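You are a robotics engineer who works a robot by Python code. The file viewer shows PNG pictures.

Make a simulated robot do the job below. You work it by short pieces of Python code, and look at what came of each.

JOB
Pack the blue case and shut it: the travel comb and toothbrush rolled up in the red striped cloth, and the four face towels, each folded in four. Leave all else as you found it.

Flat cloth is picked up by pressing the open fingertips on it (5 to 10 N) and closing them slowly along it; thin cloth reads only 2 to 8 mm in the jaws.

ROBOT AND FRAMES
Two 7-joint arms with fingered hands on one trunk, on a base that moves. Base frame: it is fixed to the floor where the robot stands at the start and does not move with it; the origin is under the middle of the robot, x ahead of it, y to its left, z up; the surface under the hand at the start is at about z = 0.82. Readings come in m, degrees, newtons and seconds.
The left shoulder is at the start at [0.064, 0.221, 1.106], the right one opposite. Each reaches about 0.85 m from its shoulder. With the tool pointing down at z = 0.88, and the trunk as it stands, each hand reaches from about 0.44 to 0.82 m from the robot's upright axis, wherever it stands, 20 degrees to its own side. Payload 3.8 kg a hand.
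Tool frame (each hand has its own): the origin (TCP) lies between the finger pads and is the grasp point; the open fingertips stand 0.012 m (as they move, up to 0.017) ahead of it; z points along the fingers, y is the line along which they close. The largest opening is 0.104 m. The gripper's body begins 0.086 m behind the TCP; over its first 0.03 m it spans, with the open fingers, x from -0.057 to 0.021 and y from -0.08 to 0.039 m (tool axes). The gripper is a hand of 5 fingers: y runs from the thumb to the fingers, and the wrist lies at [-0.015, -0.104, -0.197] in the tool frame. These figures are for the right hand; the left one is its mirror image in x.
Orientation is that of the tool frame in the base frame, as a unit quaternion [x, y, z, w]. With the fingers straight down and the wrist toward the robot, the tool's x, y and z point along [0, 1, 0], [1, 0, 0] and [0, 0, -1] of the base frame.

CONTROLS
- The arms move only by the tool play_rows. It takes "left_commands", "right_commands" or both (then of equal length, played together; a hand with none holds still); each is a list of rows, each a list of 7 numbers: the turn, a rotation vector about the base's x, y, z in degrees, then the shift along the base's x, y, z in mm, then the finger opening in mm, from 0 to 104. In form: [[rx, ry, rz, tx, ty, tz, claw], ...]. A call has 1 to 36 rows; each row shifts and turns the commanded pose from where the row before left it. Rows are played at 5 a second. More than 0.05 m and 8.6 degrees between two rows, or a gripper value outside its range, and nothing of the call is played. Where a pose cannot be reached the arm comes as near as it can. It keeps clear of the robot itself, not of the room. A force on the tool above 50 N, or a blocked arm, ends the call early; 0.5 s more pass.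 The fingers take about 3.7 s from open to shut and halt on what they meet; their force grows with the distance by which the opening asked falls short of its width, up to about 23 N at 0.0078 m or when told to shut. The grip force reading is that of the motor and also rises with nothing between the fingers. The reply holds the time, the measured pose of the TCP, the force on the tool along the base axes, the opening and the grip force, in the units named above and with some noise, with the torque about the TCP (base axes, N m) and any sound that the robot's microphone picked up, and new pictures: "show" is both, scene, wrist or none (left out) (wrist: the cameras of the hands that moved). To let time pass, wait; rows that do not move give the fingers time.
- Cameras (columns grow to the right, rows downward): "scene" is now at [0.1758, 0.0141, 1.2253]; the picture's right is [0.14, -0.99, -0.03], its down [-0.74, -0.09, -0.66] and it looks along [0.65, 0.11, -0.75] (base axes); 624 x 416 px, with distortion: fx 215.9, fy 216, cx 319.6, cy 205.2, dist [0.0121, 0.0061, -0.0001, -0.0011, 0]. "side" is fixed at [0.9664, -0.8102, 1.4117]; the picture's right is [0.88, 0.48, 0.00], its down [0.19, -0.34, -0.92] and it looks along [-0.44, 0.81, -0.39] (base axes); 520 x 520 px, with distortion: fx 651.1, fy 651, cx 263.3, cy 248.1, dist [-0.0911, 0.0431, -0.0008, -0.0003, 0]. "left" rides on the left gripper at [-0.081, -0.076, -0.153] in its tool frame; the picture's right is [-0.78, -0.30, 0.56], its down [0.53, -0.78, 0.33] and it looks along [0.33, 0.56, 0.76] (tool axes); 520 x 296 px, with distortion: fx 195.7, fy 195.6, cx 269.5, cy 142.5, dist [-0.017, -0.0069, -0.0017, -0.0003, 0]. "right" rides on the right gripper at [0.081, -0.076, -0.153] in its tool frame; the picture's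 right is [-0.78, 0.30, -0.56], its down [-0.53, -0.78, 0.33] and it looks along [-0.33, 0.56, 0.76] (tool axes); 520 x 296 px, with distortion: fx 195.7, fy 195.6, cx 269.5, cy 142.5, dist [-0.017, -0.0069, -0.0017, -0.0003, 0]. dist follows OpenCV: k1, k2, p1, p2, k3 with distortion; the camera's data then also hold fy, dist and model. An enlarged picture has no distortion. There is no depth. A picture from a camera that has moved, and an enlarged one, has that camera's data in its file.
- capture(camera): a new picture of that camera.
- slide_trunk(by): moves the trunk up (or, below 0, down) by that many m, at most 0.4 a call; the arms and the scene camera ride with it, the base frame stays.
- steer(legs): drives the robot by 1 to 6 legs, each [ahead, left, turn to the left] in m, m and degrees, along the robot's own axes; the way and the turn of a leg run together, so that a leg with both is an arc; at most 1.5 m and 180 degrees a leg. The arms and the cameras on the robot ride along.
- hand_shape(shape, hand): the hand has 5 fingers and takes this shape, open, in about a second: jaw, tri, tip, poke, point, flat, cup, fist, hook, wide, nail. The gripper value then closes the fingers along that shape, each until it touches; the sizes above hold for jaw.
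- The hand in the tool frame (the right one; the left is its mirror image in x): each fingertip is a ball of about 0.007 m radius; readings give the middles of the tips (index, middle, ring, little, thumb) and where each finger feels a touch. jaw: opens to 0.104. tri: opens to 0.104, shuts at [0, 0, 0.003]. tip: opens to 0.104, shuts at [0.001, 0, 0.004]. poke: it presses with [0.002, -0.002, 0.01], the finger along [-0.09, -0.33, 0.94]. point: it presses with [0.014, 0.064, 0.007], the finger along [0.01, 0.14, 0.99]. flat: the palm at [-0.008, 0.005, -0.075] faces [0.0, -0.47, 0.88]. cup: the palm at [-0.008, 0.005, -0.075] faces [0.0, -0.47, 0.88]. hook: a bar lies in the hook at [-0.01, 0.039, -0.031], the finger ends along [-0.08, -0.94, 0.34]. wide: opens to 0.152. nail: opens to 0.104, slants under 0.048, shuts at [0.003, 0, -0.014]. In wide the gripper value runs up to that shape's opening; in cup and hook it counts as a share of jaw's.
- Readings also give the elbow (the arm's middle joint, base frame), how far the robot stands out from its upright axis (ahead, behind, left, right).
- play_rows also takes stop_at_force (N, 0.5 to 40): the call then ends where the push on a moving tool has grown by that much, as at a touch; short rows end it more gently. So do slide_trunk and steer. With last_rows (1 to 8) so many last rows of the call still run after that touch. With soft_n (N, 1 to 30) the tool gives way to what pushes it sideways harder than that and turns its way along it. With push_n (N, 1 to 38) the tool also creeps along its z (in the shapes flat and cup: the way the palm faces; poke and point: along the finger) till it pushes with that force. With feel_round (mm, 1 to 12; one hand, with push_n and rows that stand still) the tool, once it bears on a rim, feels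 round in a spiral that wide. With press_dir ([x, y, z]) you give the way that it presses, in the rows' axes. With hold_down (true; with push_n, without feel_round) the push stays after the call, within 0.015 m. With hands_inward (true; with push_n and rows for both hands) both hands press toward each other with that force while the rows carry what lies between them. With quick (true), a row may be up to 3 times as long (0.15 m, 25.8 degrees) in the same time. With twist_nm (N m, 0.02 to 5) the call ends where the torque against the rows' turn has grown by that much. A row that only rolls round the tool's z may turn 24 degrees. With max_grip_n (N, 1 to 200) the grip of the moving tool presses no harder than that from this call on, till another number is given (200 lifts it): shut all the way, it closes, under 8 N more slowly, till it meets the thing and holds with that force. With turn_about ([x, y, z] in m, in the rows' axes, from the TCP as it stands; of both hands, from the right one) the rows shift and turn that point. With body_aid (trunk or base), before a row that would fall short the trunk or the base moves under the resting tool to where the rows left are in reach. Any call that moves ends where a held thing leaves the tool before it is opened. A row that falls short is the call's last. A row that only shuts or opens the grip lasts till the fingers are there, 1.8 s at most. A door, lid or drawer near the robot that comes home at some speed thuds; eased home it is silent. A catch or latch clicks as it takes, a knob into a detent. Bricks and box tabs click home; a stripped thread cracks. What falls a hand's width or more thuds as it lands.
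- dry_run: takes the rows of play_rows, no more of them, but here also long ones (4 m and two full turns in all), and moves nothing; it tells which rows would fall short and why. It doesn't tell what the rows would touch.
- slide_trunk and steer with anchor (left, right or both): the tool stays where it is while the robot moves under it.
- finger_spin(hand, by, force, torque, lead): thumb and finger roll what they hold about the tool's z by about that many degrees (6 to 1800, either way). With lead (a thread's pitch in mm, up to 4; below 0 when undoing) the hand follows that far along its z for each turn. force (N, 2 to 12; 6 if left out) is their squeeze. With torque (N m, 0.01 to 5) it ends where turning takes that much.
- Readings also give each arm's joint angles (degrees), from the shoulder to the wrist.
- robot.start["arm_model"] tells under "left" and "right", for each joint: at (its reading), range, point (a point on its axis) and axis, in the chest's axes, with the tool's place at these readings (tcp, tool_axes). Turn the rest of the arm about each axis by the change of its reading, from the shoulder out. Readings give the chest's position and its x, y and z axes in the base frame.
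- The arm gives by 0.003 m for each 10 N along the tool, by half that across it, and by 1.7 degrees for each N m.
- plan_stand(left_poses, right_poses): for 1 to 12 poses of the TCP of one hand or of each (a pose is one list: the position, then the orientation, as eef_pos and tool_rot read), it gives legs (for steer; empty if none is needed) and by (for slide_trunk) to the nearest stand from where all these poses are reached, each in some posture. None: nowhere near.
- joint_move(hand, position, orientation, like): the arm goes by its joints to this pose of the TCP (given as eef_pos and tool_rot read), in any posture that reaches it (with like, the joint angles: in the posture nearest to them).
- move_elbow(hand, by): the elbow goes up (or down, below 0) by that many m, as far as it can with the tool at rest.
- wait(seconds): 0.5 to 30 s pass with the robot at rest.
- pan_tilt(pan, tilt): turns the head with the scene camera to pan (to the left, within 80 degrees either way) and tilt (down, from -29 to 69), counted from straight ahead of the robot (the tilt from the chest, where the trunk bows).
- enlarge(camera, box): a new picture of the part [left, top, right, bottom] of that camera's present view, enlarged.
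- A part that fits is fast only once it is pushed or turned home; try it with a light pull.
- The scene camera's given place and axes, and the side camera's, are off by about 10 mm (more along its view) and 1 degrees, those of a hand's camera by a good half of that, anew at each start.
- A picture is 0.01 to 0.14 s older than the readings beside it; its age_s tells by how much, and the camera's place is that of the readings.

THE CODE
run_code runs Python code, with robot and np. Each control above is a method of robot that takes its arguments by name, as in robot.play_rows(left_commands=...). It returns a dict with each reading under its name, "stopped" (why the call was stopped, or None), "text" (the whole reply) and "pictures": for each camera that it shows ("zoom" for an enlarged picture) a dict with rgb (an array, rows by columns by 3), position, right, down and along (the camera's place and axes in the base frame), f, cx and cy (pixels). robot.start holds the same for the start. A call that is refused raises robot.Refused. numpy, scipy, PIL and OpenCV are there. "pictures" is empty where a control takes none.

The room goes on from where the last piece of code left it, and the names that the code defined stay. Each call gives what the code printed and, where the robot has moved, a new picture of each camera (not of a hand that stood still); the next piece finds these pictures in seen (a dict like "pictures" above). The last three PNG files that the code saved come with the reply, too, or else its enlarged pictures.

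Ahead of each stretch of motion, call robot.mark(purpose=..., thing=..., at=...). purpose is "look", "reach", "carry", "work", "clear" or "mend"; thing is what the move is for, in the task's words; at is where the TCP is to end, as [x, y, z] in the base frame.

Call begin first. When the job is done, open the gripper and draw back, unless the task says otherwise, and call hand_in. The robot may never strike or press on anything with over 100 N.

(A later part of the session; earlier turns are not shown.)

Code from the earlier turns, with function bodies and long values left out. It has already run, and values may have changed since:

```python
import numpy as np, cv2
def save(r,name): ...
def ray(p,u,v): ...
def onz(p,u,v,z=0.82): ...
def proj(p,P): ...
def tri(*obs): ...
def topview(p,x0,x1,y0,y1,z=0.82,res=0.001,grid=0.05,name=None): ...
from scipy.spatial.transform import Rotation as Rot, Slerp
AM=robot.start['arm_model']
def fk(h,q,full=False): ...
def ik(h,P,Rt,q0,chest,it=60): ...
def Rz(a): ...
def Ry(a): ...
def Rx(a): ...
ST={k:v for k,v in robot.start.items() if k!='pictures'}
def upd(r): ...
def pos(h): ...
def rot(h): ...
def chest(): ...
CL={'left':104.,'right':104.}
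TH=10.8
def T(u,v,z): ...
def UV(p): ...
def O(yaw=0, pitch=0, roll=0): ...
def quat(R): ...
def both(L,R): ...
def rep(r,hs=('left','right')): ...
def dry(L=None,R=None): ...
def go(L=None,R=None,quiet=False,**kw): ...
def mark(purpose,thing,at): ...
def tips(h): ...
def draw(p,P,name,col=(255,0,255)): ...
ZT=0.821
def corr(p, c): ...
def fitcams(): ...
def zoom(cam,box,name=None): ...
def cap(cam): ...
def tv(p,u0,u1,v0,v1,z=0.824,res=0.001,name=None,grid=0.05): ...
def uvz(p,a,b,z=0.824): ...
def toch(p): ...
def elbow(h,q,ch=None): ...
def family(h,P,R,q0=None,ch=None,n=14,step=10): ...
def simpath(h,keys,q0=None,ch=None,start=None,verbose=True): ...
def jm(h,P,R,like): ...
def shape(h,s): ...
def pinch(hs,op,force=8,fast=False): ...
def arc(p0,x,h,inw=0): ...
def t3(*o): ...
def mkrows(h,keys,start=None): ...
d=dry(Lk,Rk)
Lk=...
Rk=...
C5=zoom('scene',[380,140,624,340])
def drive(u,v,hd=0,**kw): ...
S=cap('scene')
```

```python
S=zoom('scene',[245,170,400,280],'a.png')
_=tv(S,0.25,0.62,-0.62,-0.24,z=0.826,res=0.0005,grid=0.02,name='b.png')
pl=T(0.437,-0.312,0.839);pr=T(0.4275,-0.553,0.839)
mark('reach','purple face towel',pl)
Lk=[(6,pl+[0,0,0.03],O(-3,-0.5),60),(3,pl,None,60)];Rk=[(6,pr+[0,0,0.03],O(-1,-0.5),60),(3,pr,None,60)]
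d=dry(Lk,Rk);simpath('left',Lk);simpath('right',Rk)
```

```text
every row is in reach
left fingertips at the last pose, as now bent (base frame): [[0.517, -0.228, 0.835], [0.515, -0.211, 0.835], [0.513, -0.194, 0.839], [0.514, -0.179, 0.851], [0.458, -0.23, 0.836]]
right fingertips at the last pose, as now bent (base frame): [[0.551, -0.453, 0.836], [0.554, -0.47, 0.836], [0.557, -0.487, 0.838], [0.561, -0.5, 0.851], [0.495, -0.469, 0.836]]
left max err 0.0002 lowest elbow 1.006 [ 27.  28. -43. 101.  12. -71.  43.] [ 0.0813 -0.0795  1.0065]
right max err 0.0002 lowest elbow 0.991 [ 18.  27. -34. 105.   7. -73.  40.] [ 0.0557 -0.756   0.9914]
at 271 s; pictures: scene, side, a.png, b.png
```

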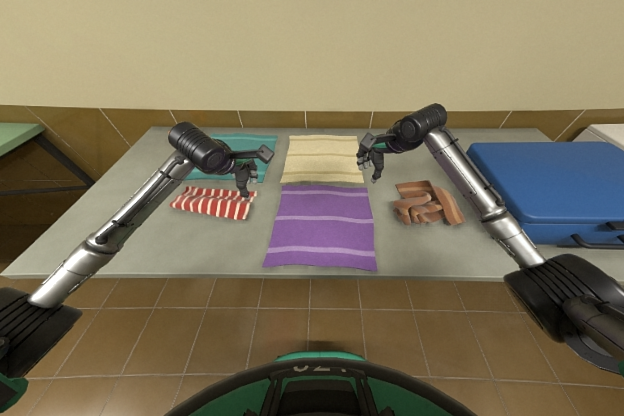

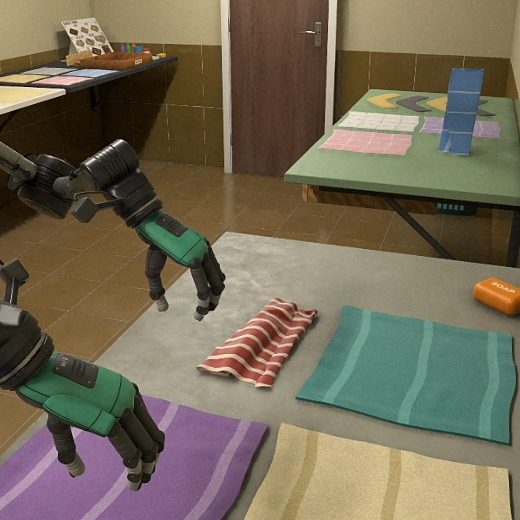

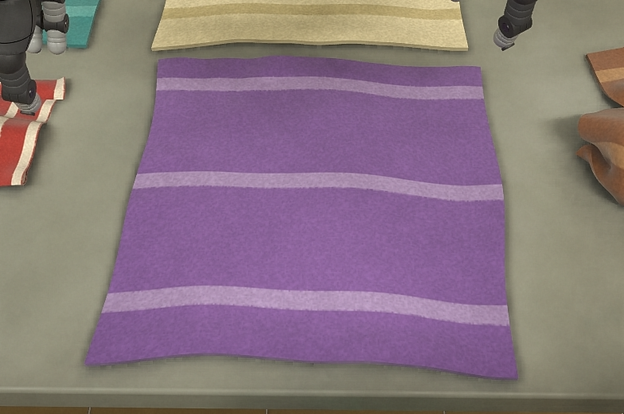

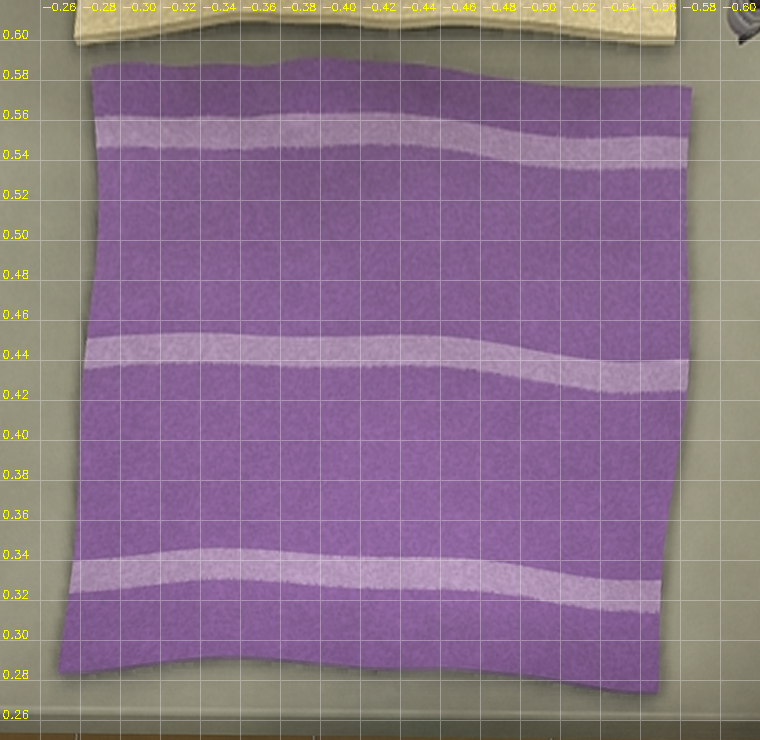

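```python
pl=T(0.438,-0.312,0.839);pr=T(0.4255,-0.553,0.839)
Lk=[(6,pl+[0,0,0.03],O(-3,-0.5),60),(3,pl,None,60)];Rk=[(6,pr+[0,0,0.03],O(-1,-0.5),60),(3,pr,None,60)]
go(Lk,Rk,quiet=True)
r=pinch(('left','right'),60,force=8)
S=zoom('scene',[245,160,400,280],'a.png');L3=zoom('left',[180,40,440,280],'c.png');R3=zoom('right',[100,40,360,280],'b.png')
```

```text
t 275.1 stopped: None
  left uvz [ 0.4383 -0.3137  0.8353] ypr [-2.9 -0.7 -0.3] F [-1.0, 0.4, 9.9] open 0.0624 grip 2.4 q [26.3, 26.9, -42.6, 100.2, 11.3, -69.7, 42.0]
  right uvz [ 0.4257 -0.554   0.8337] ypr [-0.6 -0.8  0.3] F [0.8, -1.0, 6.2] open 0.0582 grip 0.1 q [17.4, 26.4, -33.1, 105.1, 7.2, -71.4, 39.8]
   > left_mean force: [-0.47, 0.0, 5.88]
   > right_mean force: [0.57, -0.67, 5.29]
   > left joints allow a turn about the tool's z of: [140.0, -140.0]
   > right joints allow a turn about the tool's z of: [110.0, -200.0]
t 284.2 stopped: None
  left uvz [ 0.4385 -0.3136  0.8349] ypr [-2.9 -1.1 -0.1] F [0.8, -0.8, 8.5] open 0.007 grip 22.9 q [26.1, 26.8, -42.6, 100.2, 10.6, -69.5, 42.1]
  right uvz [ 0.4261 -0.5527  0.8335] ypr [-0.8 -1.1  0.5] F [-0.5, 0.6, 9.5] open 0.0096 grip 22.9 q [17.2, 26.1, -33.1, 105.0, 6.7, -71.3, 40.0]
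   > left_mean force: [0.39, -0.29, 7.72]
   > right_mean force: [0.58, 0.01, 7.98]
   > left joints allow a turn about the tool's z of: [140.0, -140.0]
   > right joints allow a turn about the tool's z of: [110.0, -200.0]
at 284 s; pictures: scene, right, left, side, a.png, c.png, b.png
```

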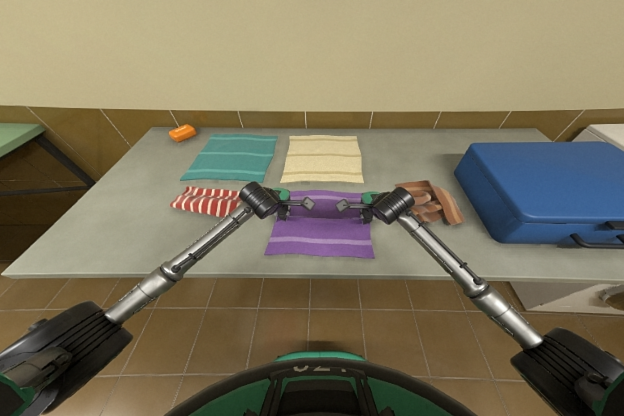

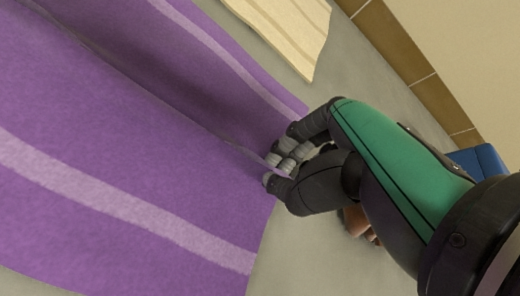

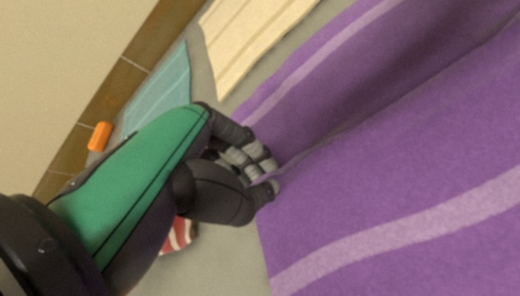

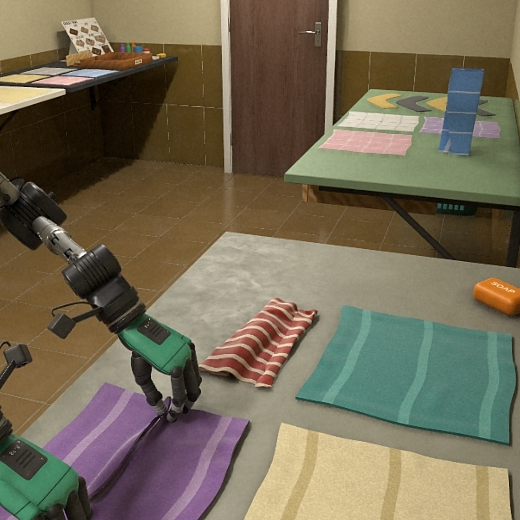

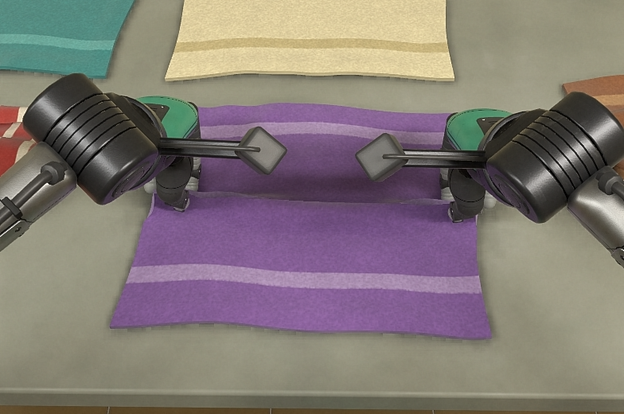

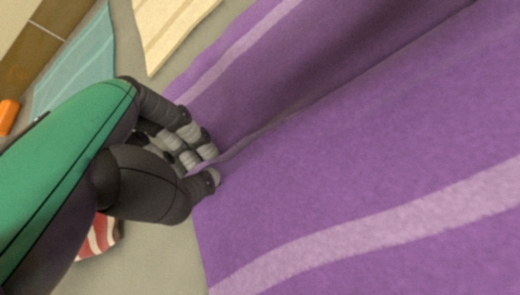

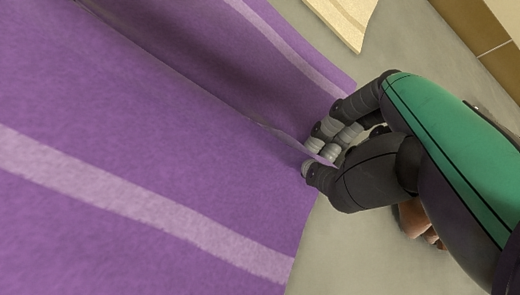

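```python
mark('work','purple face towel',T(0.50,-0.312,0.985))
Lk=[(4,T(0.45,-0.3125,0.91),O(-3,0),0),(4,T(0.505,-0.3125,0.985),O(-2,3),0)]
Rk=[(4,T(0.44,-0.5535,0.91),O(0,0),0),(4,T(0.505,-0.5535,0.985),O(2,3),0)]
go(Lk,Rk)
C2=zoom('side',[0,280,280,520],'c.png');S=zoom('scene',[245,120,400,260],'a.png')
```

```text
t 287.0 stopped: None
  left uvz [ 0.5048 -0.312   0.9784] ypr [-2.1  3.5  0. ] F [0.2, -0.8, -0.4] open 0.0048 grip 22.6 q [46.6, 19.5, -36.4, 92.7, 22.8, -88.5, 32.7]
  right uvz [ 0.504  -0.5547  0.9799] ypr [ 1.7  3.4 -0.1] F [0.0, 0.5, -0.2] open 0.0054 grip 22.8 q [41.9, 19.4, -28.5, 95.5, 20.0, -90.5, 27.6]
   > left joints allow a turn about the tool's z of: [110.0, -60.0]
   > right joints allow a turn about the tool's z of: [60.0, -110.0]
at 287 s; pictures: scene, right, left, side, c.png, a.png
```

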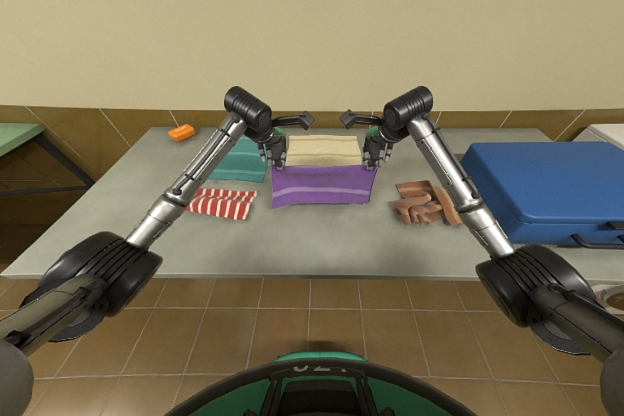

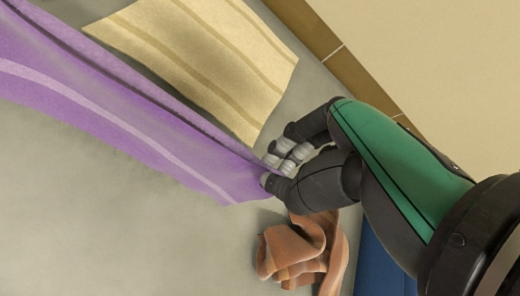

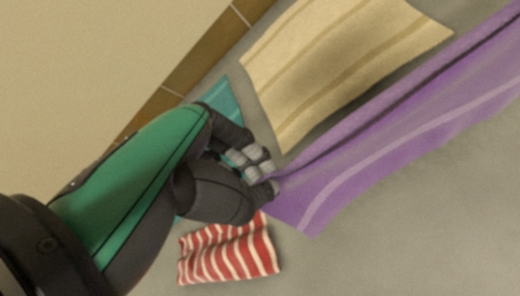

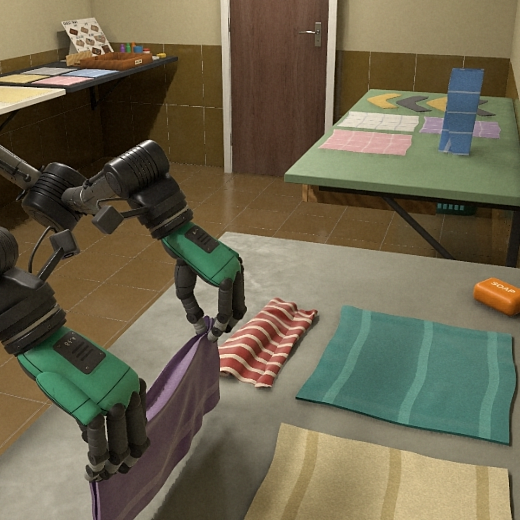

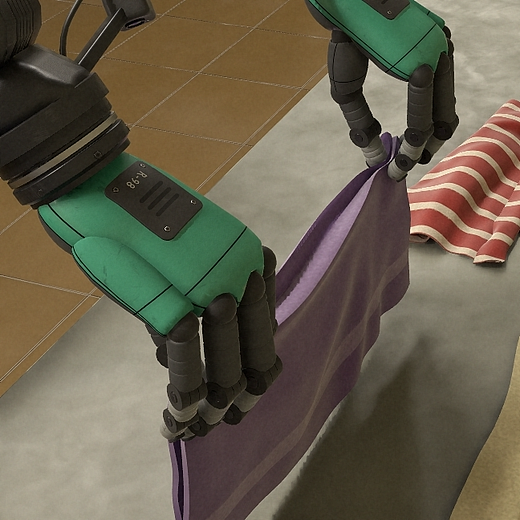

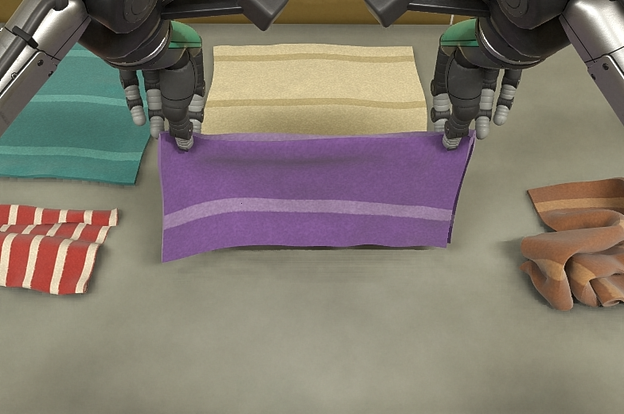

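```python
import inspect
for h in ('left','right'):
    print(h, UV(pos(h)), )
from PIL import Image
p=cap('scene'); Image.fromarray(p['rgb']).resize((1248,832)).save('a.png')
p=cap('side'); Image.fromarray(p['rgb']).resize((1040,1040)).save('b.png')
```

```text
left [ 0.5048 -0.312   0.9784]
right [ 0.504  -0.5547  0.9799]
at 291 s; pictures: a.png, b.png
```

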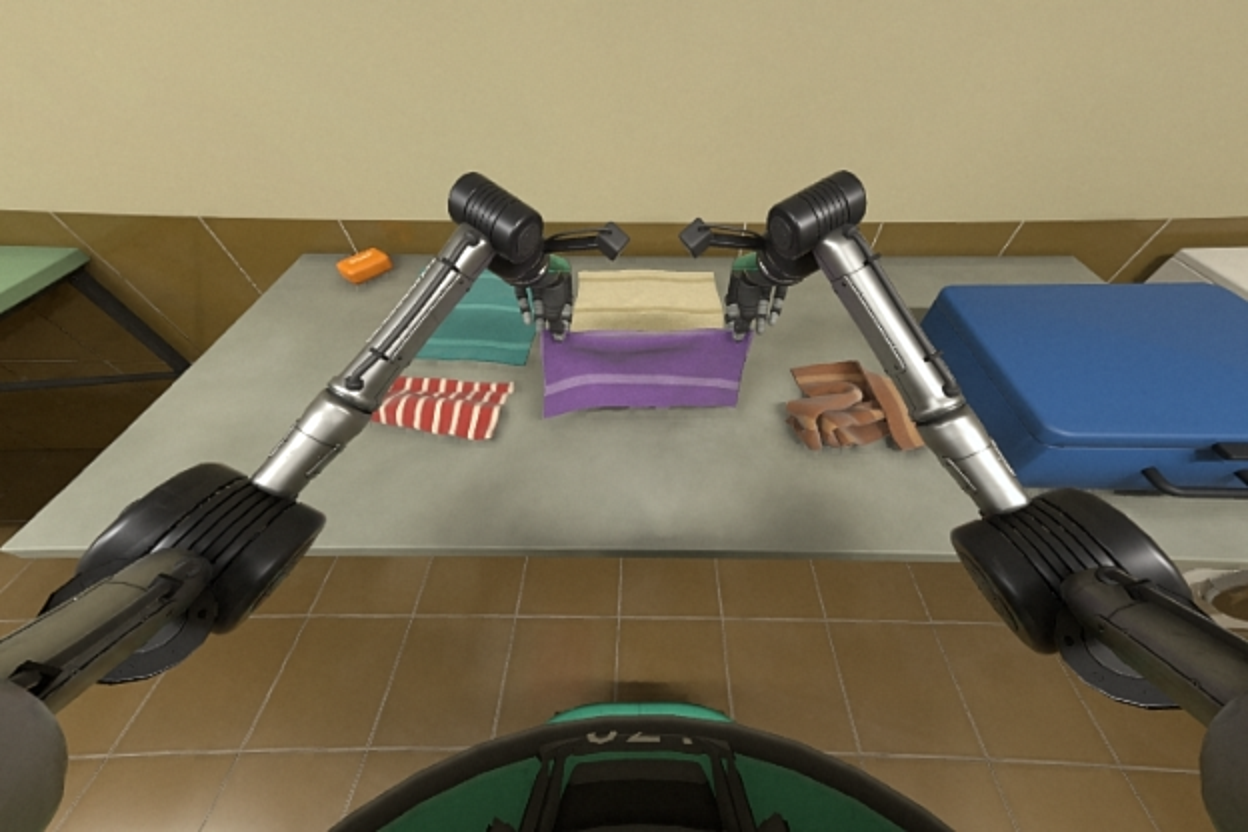

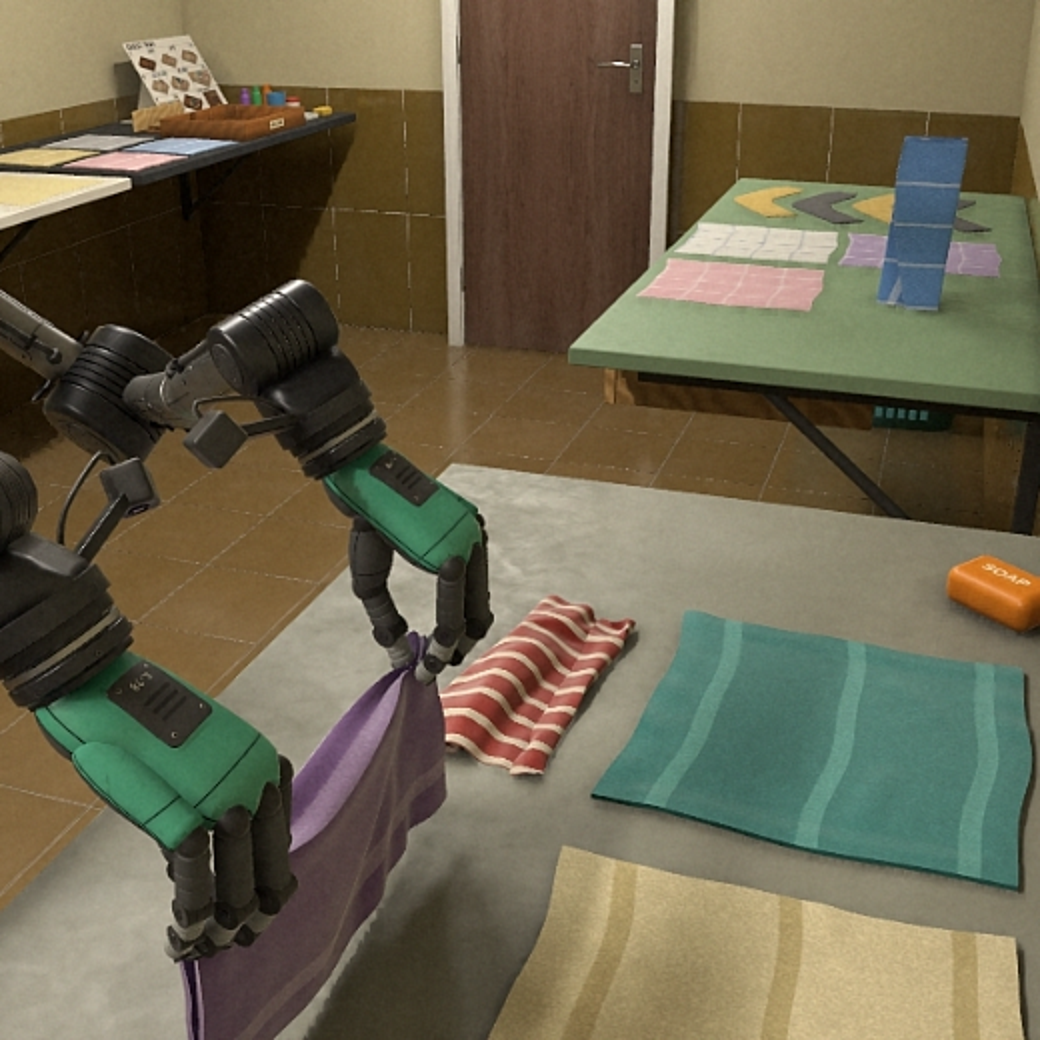

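```python
kL=[(3,T(0.490,-0.311,0.958),O(-2,-2),None),(6,T(0.420,-0.311,0.895),O(-2,-12),None),(5,T(0.365,-0.311,0.856),O(-2,-20),None),(3,T(0.345,-0.311,0.846),O(-2,-24),None)]
kR=[(3,T(0.490,-0.556,0.958),O(2,-2),None),(6,T(0.420,-0.556,0.895),O(2,-12),None),(5,T(0.365,-0.556,0.856),O(2,-20),None),(3,T(0.345,-0.556,0.846),O(2,-24),None)]
print(dry(kL,kR)['text'][:600])
simpath('left',kL);simpath('right',kR)
print(CL)
```

```text
every row is in reach
left fingertips at the last pose, as now bent (base frame): [[0.408, -0.245, 0.847], [0.404, -0.228, 0.848], [0.396, -0.213, 0.848], [0.39, -0.198, 0.86], [0.39, -0.242, 0.842]]
right fingertips at the last pose, as now bent (base frame): [[0.452, -0.469, 0.846], [0.457, -0.49, 0.846], [0.452, -0.508, 0.848], [0.452, -0.523, 0.859], [0.437, -0.479, 0.842]]
every row is in reach
left fingertips at the last pose, as now bent (base frame): [[0.408, -0.245, 0.847], [0.404, -0.228, 0.848], [0.396, -0.213, 0.848], [0.39, -0.198, 0.86], [0.39, -0.242, 0.842]]
right fingertips at the last pose, as now bent (base frame): [[0.452, -0.469, 0.846], [0.457, -0.49, 0.846], [0.452, -0.508, 0.848], [0.452, -0.523, 0.859], [0.437, -0.479, 0.842]]
left max err 0.0000 lowest elbow 0.998 [ -0.  38. -44. 123. -30. -57.  66.] [-0.0401 -0.0367  0.9995]
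right max err 0.0000 lowest elbow 0.989 [-12.  34. -31. 125. -28. -50.  57.] [-0.0793 -0.7918  0.994 ]
{'left': 0.0, 'right': 0.0}
at 291 s; pictures: scene, right, side
```

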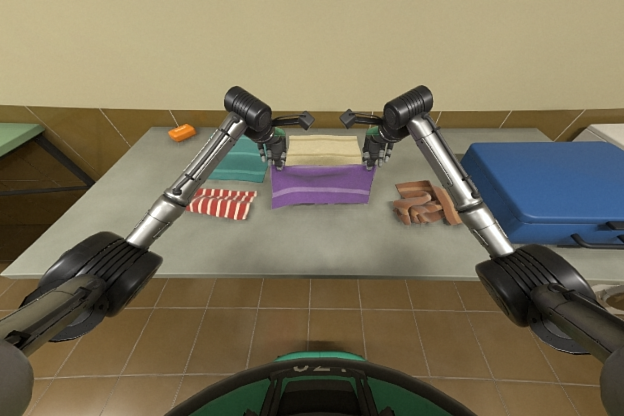

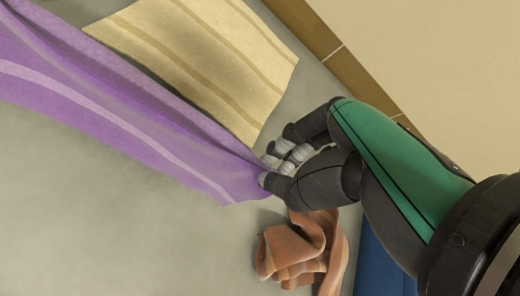

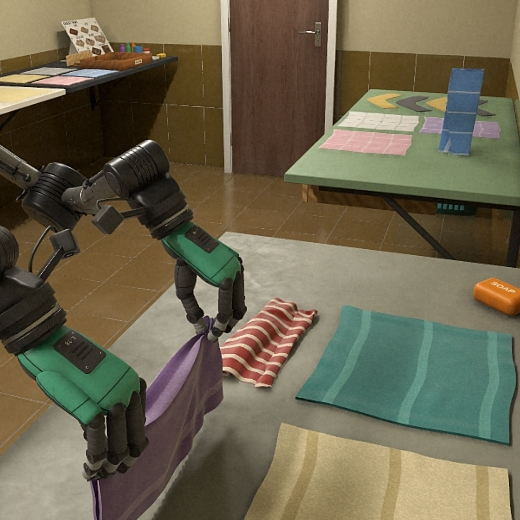

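```python
mark('work','purple face towel (first fold)',T(0.345,-0.556,0.846))
r=go(kL,kR)
p=cap('scene'); tv(p,0.25,0.95,-0.9,0.1,z=0.826,name='a.png')
z=zoom('side',[0,250,270,520],'b.png')
```

```text
t 294.6 stopped: None
  left uvz [ 0.3442 -0.3109  0.8466] ypr [ -2.2 -23.8   0.1] F [0.0, -0.3, 0.4] open 0.0045 grip 22.8 q [0.7, 38.7, -45.5, 123.2, -29.5, -57.8, 66.9]
  right uvz [ 0.3442 -0.5562  0.8465] ypr [  2.5 -23.7  -0.6] F [0.2, 0.0, -0.1] open 0.0003 grip 23.7 q [-11.5, 34.2, -31.1, 125.1, -27.7, -51.0, 56.9]
   > left joints allow a turn about the tool's z of: [300.0, -80.0]
   > right joints allow a turn about the tool's z of: [50.0, -300.0]
at 295 s; pictures: scene, right, left, side, a.png, b.png
```

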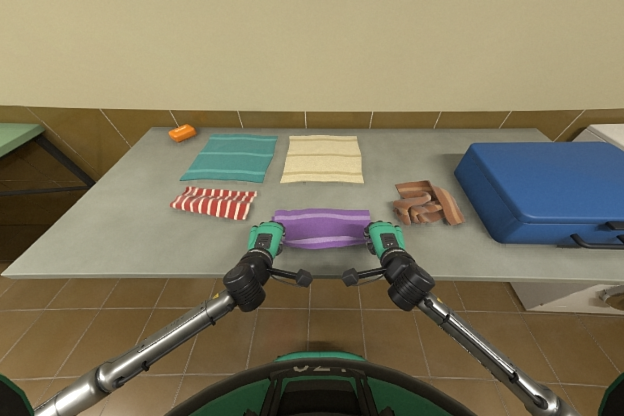

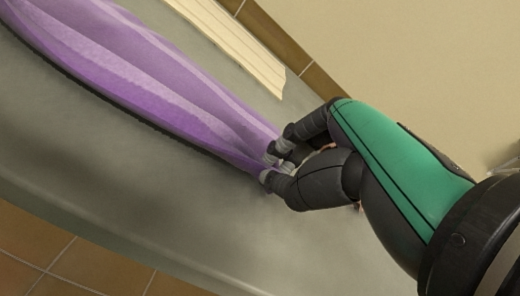

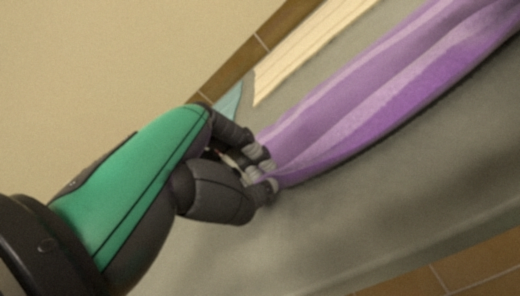

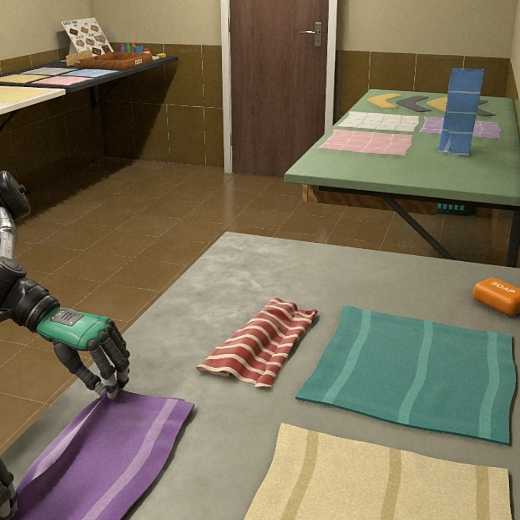

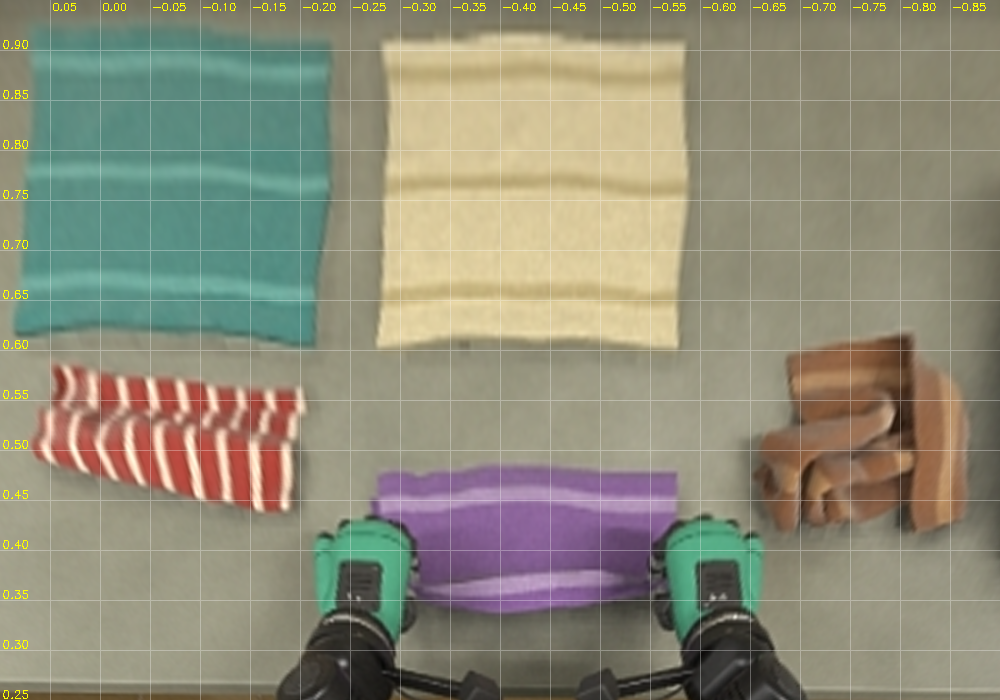

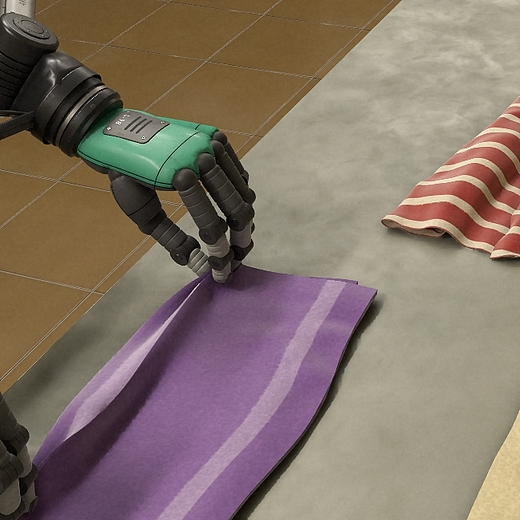

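```python
print(ST['stands out'], {k:ST[k] for k in ST if 'chest' in k})
z=zoom('right',[200,110,360,230],'a.png')
PL=T(0.757,-0.309,0.839);PR=T(0.757,-0.553,0.839)
r=robot.plan_stand(left_poses=[list(map(float,PL))+list(map(float,quat(O(-2,-0.5))))],right_poses=[list(map(float,PR))+list(map(float,quat(O(2,-0.5))))])
print(r['text'])
```

```text
[0.45, 0.33, 0.46, 0.45] {'chest position': [-0.0027, -0.4292, 1.2456], 'chest axes': [[0.9789, 0.1975, -0.0526], [-0.1978, 0.9802, -0.0001], [0.0515, 0.0105, 0.9986]]}
legs: [[0.15, 0.0, 0.0]]
by: -0.2
at 295 s; pictures: scene, side, a.png
```

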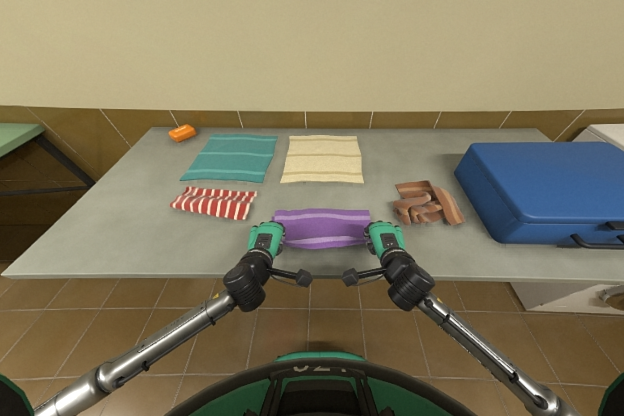

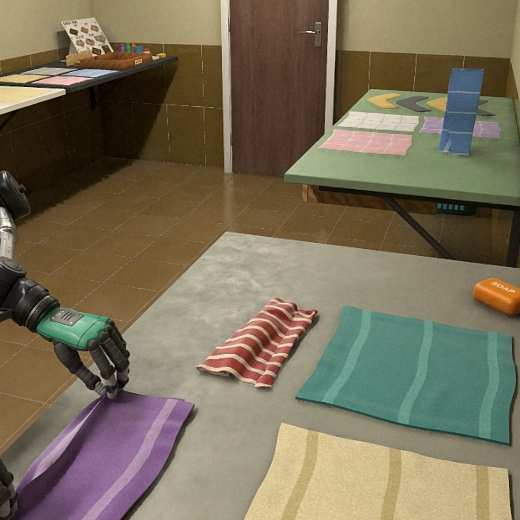

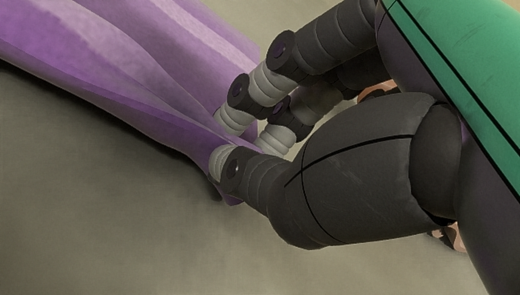

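```python
cp,ca=chest();print(UV(cp))
def chest_at(du=0,dv=0,dz=0):
    cp,ca=chest();return (cp+T(du,dv,dz)-T(0,0,0),ca)
for du in(0.10,0.12):
  for dz in(0,-0.04,-0.08,-0.13):
    ch=chest_at(du,0,dz);out=[]
    for h,P,R in(('left',PL,O(-2,-0.5)),('right',PR,O(2,-0.5))):
        p0=pos(h)+T(du,0,0.06)-T(0,0,0)
        q=np.array(ST[h+'_joint angles']);
        for s in np.linspace(0,1,12):
            q,e=ik(h,p0*(1-s)+P*s,Slerp([0,1],Rot.from_matrix([rot(h),R]))(s).as_matrix(),q,ch)
        out.append((round(e,4),q.round(0).tolist(),UV(elbow(h,q,ch)).round(2).tolist()))
    print(du,dz,out)
print(AM['left']['range'])
```

```text
[-0.0831 -0.4211  1.2456]
0.1 0 [(np.float64(0.0181), [71.0, -5.0, -58.0, 8.0, 41.0, -35.0, 17.0], [0.33, -0.25, 1.15]), (np.float64(0.0103), [66.0, 1.0, -48.0, 19.0, 33.0, -40.0, 18.0], [0.33, -0.62, 1.13])]
0.1 -0.04 [(np.float64(0.0037), [71.0, -4.0, -41.0, 14.0, 27.0, -43.0, 16.0], [0.33, -0.24, 1.12]), (np.float64(0.0001), [67.0, 0.0, -32.0, 22.0, 20.0, -46.0, 14.0], [0.33, -0.62, 1.1])]
0.1 -0.08 [(np.float64(0.0), [70.0, -1.0, -37.0, 26.0, 23.0, -52.0, 17.0], [0.33, -0.22, 1.07]), (np.float64(0.0001), [65.0, 3.0, -31.0, 34.0, 20.0, -55.0, 15.0], [0.33, -0.64, 1.05])]
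0.1 -0.13 [(np.float64(0.0001), [70.0, 1.0, -33.0, 35.0, 21.0, -61.0, 17.0], [0.33, -0.21, 1.02]), (np.float64(0.0), [66.0, 3.0, -26.0, 41.0, 16.0, -63.0, 14.0], [0.33, -0.64, 1.01])]
0.12 0 [(np.float64(0.0001), [65.0, -1.0, -42.0, 21.0, 24.0, -42.0, 19.0], [0.34, -0.22, 1.12]), (np.float64(0.0001), [59.0, 3.0, -34.0, 31.0, 19.0, -46.0, 17.0], [0.34, -0.64, 1.1])]
0.12 -0.04 [(np.float64(0.0), [62.0, 3.0, -40.0, 36.0, 22.0, -52.0, 22.0], [0.34, -0.2, 1.07]), (np.float64(0.0), [58.0, 6.0, -32.0, 41.0, 18.0, -55.0, 18.0], [0.33, -0.65, 1.06])]
0.12 -0.08 [(np.float64(0.0003), [62.0, 5.0, -38.0, 44.0, 21.0, -59.0, 22.0], [0.34, -0.19, 1.03]), (np.float64(0.0002), [59.0, 7.0, -32.0, 48.0, 19.0, -61.0, 19.0], [0.33, -0.66, 1.02])]
0.12 -0.13 [(np.float64(0.0002), [64.0, 5.0, -34.0, 49.0, 20.0, -66.0, 20.0], [0.34, -0.19, 0.99]), (np.float64(0.0001), [60.0, 6.0, -26.0, 53.0, 16.0, -68.0, 16.0], [0.34, -0.66, 0.98])]
[[-66.0, 170.0], [-23.0, 147.0], [-147.0, 147.0], [2.0, 144.0], [-164.0, 164.0], [-115.0, 115.0], [-172.0, 172.0]]
at 295 s; pictures: none, as the robot has not moved
```

```python
sp=robot.start['pictures'];print(sp.keys())
Image.fromarray(sp['side']['rgb']).resize((1040,1040)).save('a.png')
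z=zoom('scene',[200,300,440,416],'b.png')
p=cap('scene');print(UV(p['position']),p['along'])
for row in(352,358):
    for zz in(0.2,0.3,0.82,1.1,1.2):
        print(row,zz,uvz(p,320,row,zz))
```

```text
dict_keys(['scene', 'right', 'left', 'side'])
[ 0.039  -0.4222  1.3615] [ 0.6375  0.1243 -0.7602]
352 0.2 [ 0.1709 -0.4216  0.2   ]
352 0.3 [ 0.1596 -0.4217  0.3   ]
352 0.82 [ 0.1005 -0.4219  0.82  ]
352 1.1 [ 0.0687 -0.4221  1.1   ]
352 1.2 [ 0.0573 -0.4221  1.2   ]
358 0.2 [ 0.1493 -0.4217  0.2   ]
358 0.3 [ 0.1398 -0.4217  0.3   ]
358 0.82 [ 0.0904 -0.422   0.82  ]
358 1.1 [ 0.0638 -0.4221  1.1   ]
358 1.2 [ 0.0543 -0.4221  1.2   ]
at 295 s; pictures: a.png, b.png
```

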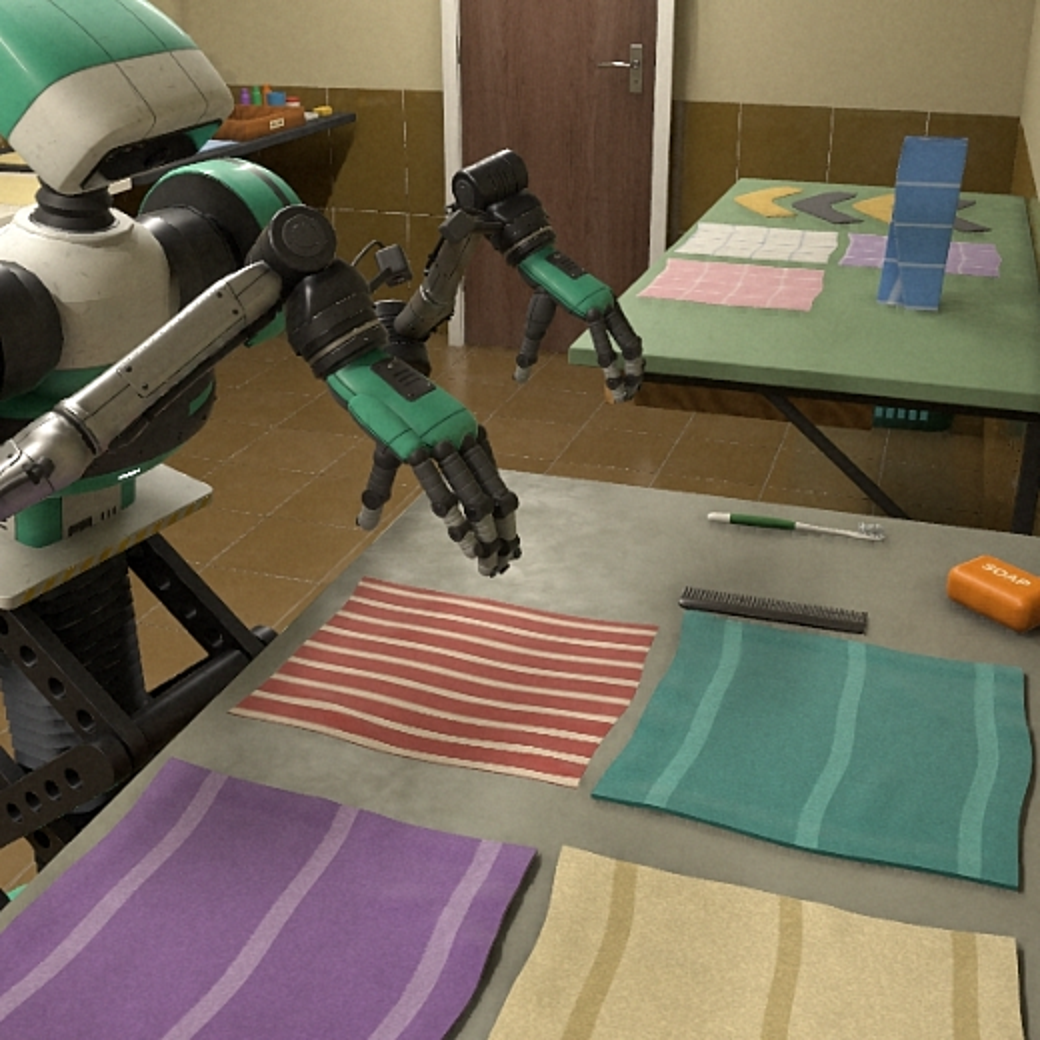

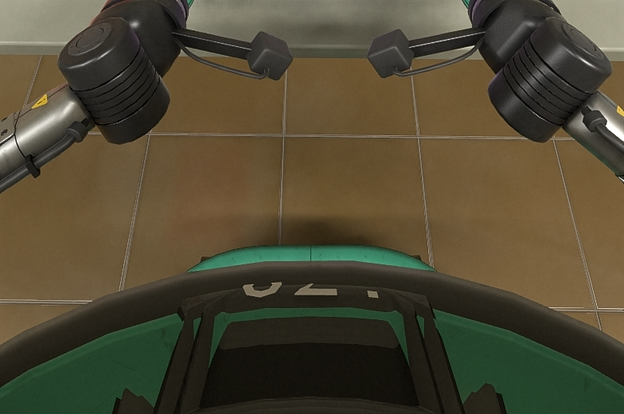

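```python
mark('clear','purple face towel',T(0.37,-0.556,0.91))
r=go([(1,None,None,24),(3,T(0.338,-0.311,0.872),O(-2,-20),36),(4,T(0.385,-0.312,0.915),O(-2,-12),52)],
     [(1,None,None,24),(3,T(0.338,-0.556,0.872),O(2,-20),36),(4,T(0.385,-0.556,0.915),O(2,-12),52)])
p=cap('scene'); tv(p,0.25,0.95,-0.9,0.1,z=0.826,name='a.png')
z=zoom('side',[0,250,270,520],'b.png')
```

```text
t 297.6 stopped: None
  left uvz [ 0.3852 -0.3117  0.9152] ypr [ -2.1 -11.9  -0.2] F [-0.1, -0.1, 0.1] open 0.0502 grip 0.0 q [16.5, 34.0, -39.5, 124.9, 0.3, -75.8, 48.6]
  right uvz [ 0.3861 -0.5553  0.9151] ypr [  1.9 -12.3   0.1] F [-0.2, -0.1, -0.1] open 0.0512 grip 0.0 q [7.7, 32.4, -28.9, 127.1, 0.4, -73.3, 41.4]
   > left joints allow a turn about the tool's z of: [240.0, -80.0]
   > right joints allow a turn about the tool's z of: [90.0, -240.0]
at 298 s; pictures: scene, right, left, side, a.png, b.png
```

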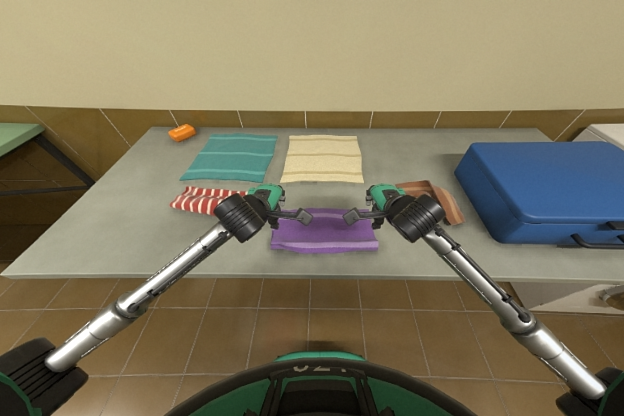

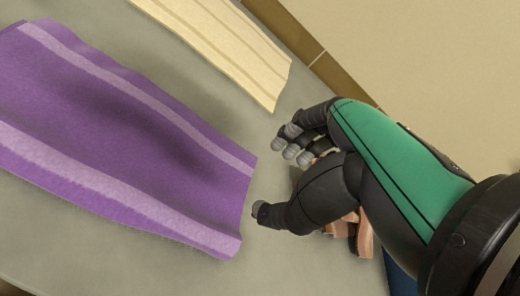

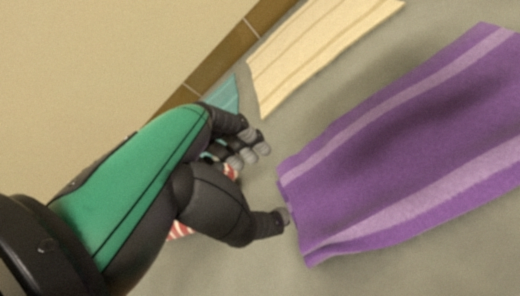

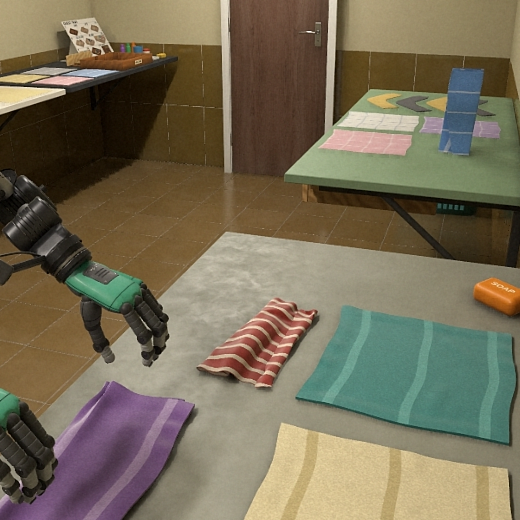

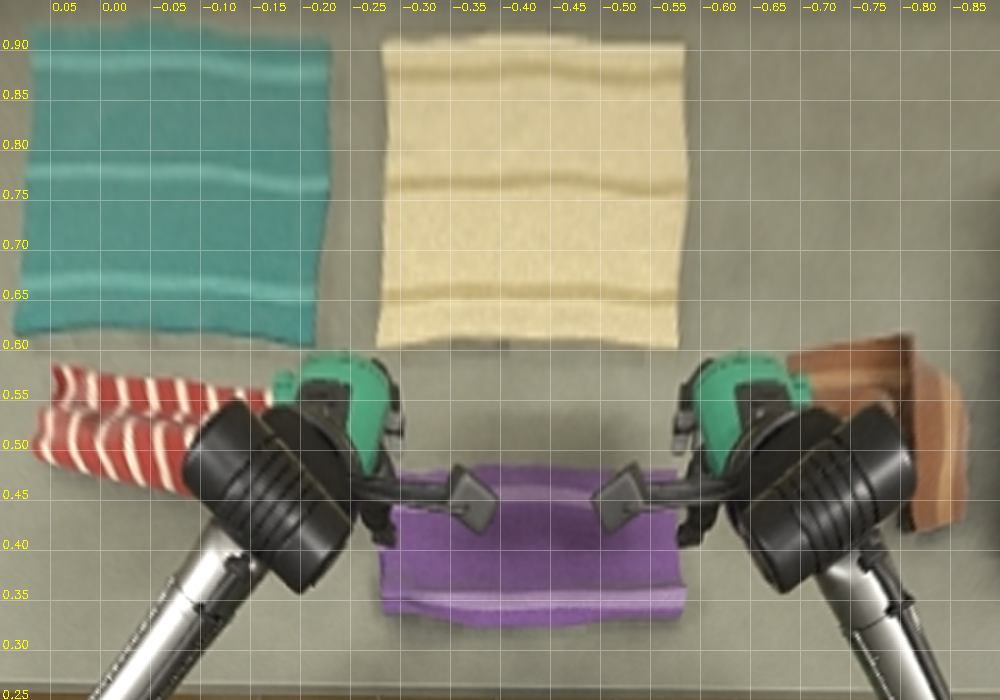

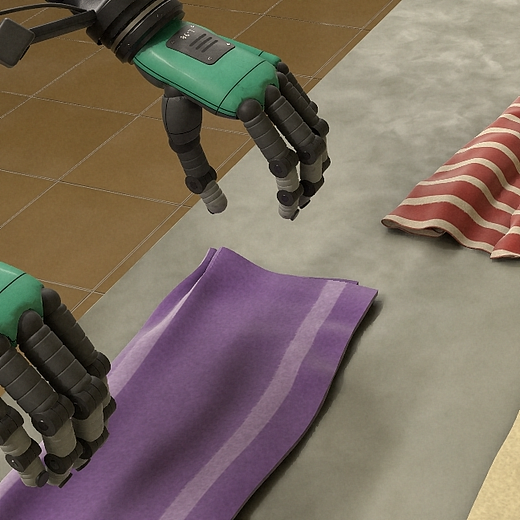

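```python
PL=T(0.756,-0.314,0.839);PR=T(0.756,-0.554,0.839)
mark('reach','yellow face towel',PR)
x,y,h=ST['robot x, y, heading']
drive(0.058,-0.428,0.8)
kL=[(6,T(0.690,-0.314,0.893),O(-2,-3),56),(4,T(0.750,-0.314,0.862),O(-2,-0.5),58),(2,T(0.756,-0.314,0.850),None,58)]
kR=[(6,T(0.690,-0.554,0.893),O(2,-3),56),(4,T(0.750,-0.554,0.862),O(2,-0.5),58),(2,T(0.756,-0.554,0.850),None,58)]
print(dry(kL+[(2,T(0.756,-0.314,0.832),None,None)],kR+[(2,T(0.756,-0.554,0.832),None,None)])['text'][:300])
simpath('left',kL);simpath('right',kR)
p=cap('scene'); tv(p,0.5,1.0,-0.7,-0.2,z=0.826,res=0.0005,name='a.png')
```

```text
t 299.6 stopped: None
  left uvz [ 0.5098 -0.3232  0.9144] ypr [ -2.1 -11.9  -0.2] F [0.2, 0.0, 0.1] open 0.0502 grip 0.0 q [16.4, 34.0, -39.6, 125.0, 0.2, -75.7, 48.7]
  right uvz [ 0.5104 -0.5666  0.9145] ypr [  1.8 -12.2   0. ] F [0.0, -0.5, 0.0] open 0.0512 grip 0.2 q [7.6, 32.4, -28.9, 127.1, 0.4, -73.3, 41.5]
robot uv [ 0.0585 -0.4275] hd 0.2 [0.52, 0.36, 0.44, 0.44]
every row is in reach
left fingertips at the last pose, as now bent (base frame): [[0.834, -0.168, 0.829], [0.832, -0.151, 0.829], [0.829, -0.134, 0.832], [0.829, -0.119, 0.845], [0.767, -0.172, 0.83]]
right fingertips at the last pose, as now bent (base frame): [[0.876, -0.39, 0.829], [0.88, -0.406, 0.829], [0.885, -0.422, 0.833], [0.889, -0.437, 0.845], [0.812, -0.41, 0.829]]
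every row is in reach
left fingertips at the last pose, as now bent (base frame): [[0.834, -0.168, 0.829], [0.832, -0.151, 0.829], [0.829, -0.134, 0.832], [0.829, -0.119, 0.845], [0.767, -0.172, 0.83]]
right fingertips at the last pose, as now bent (base frame): [[0.876, -0.39, 0.829], [0.88, -0.406
left max err 0.0000 lowest elbow 1.004 [ 60.   3. -39.  35.  21. -49.  21.] [ 0.337  -0.2109  1.1018]
right max err 0.0003 lowest elbow 0.991 [ 57.   4. -33.  39.  16. -51.  19.] [ 0.3342 -0.6546  1.0899]
at 300 s; pictures: scene, right, left, side, a.png
```

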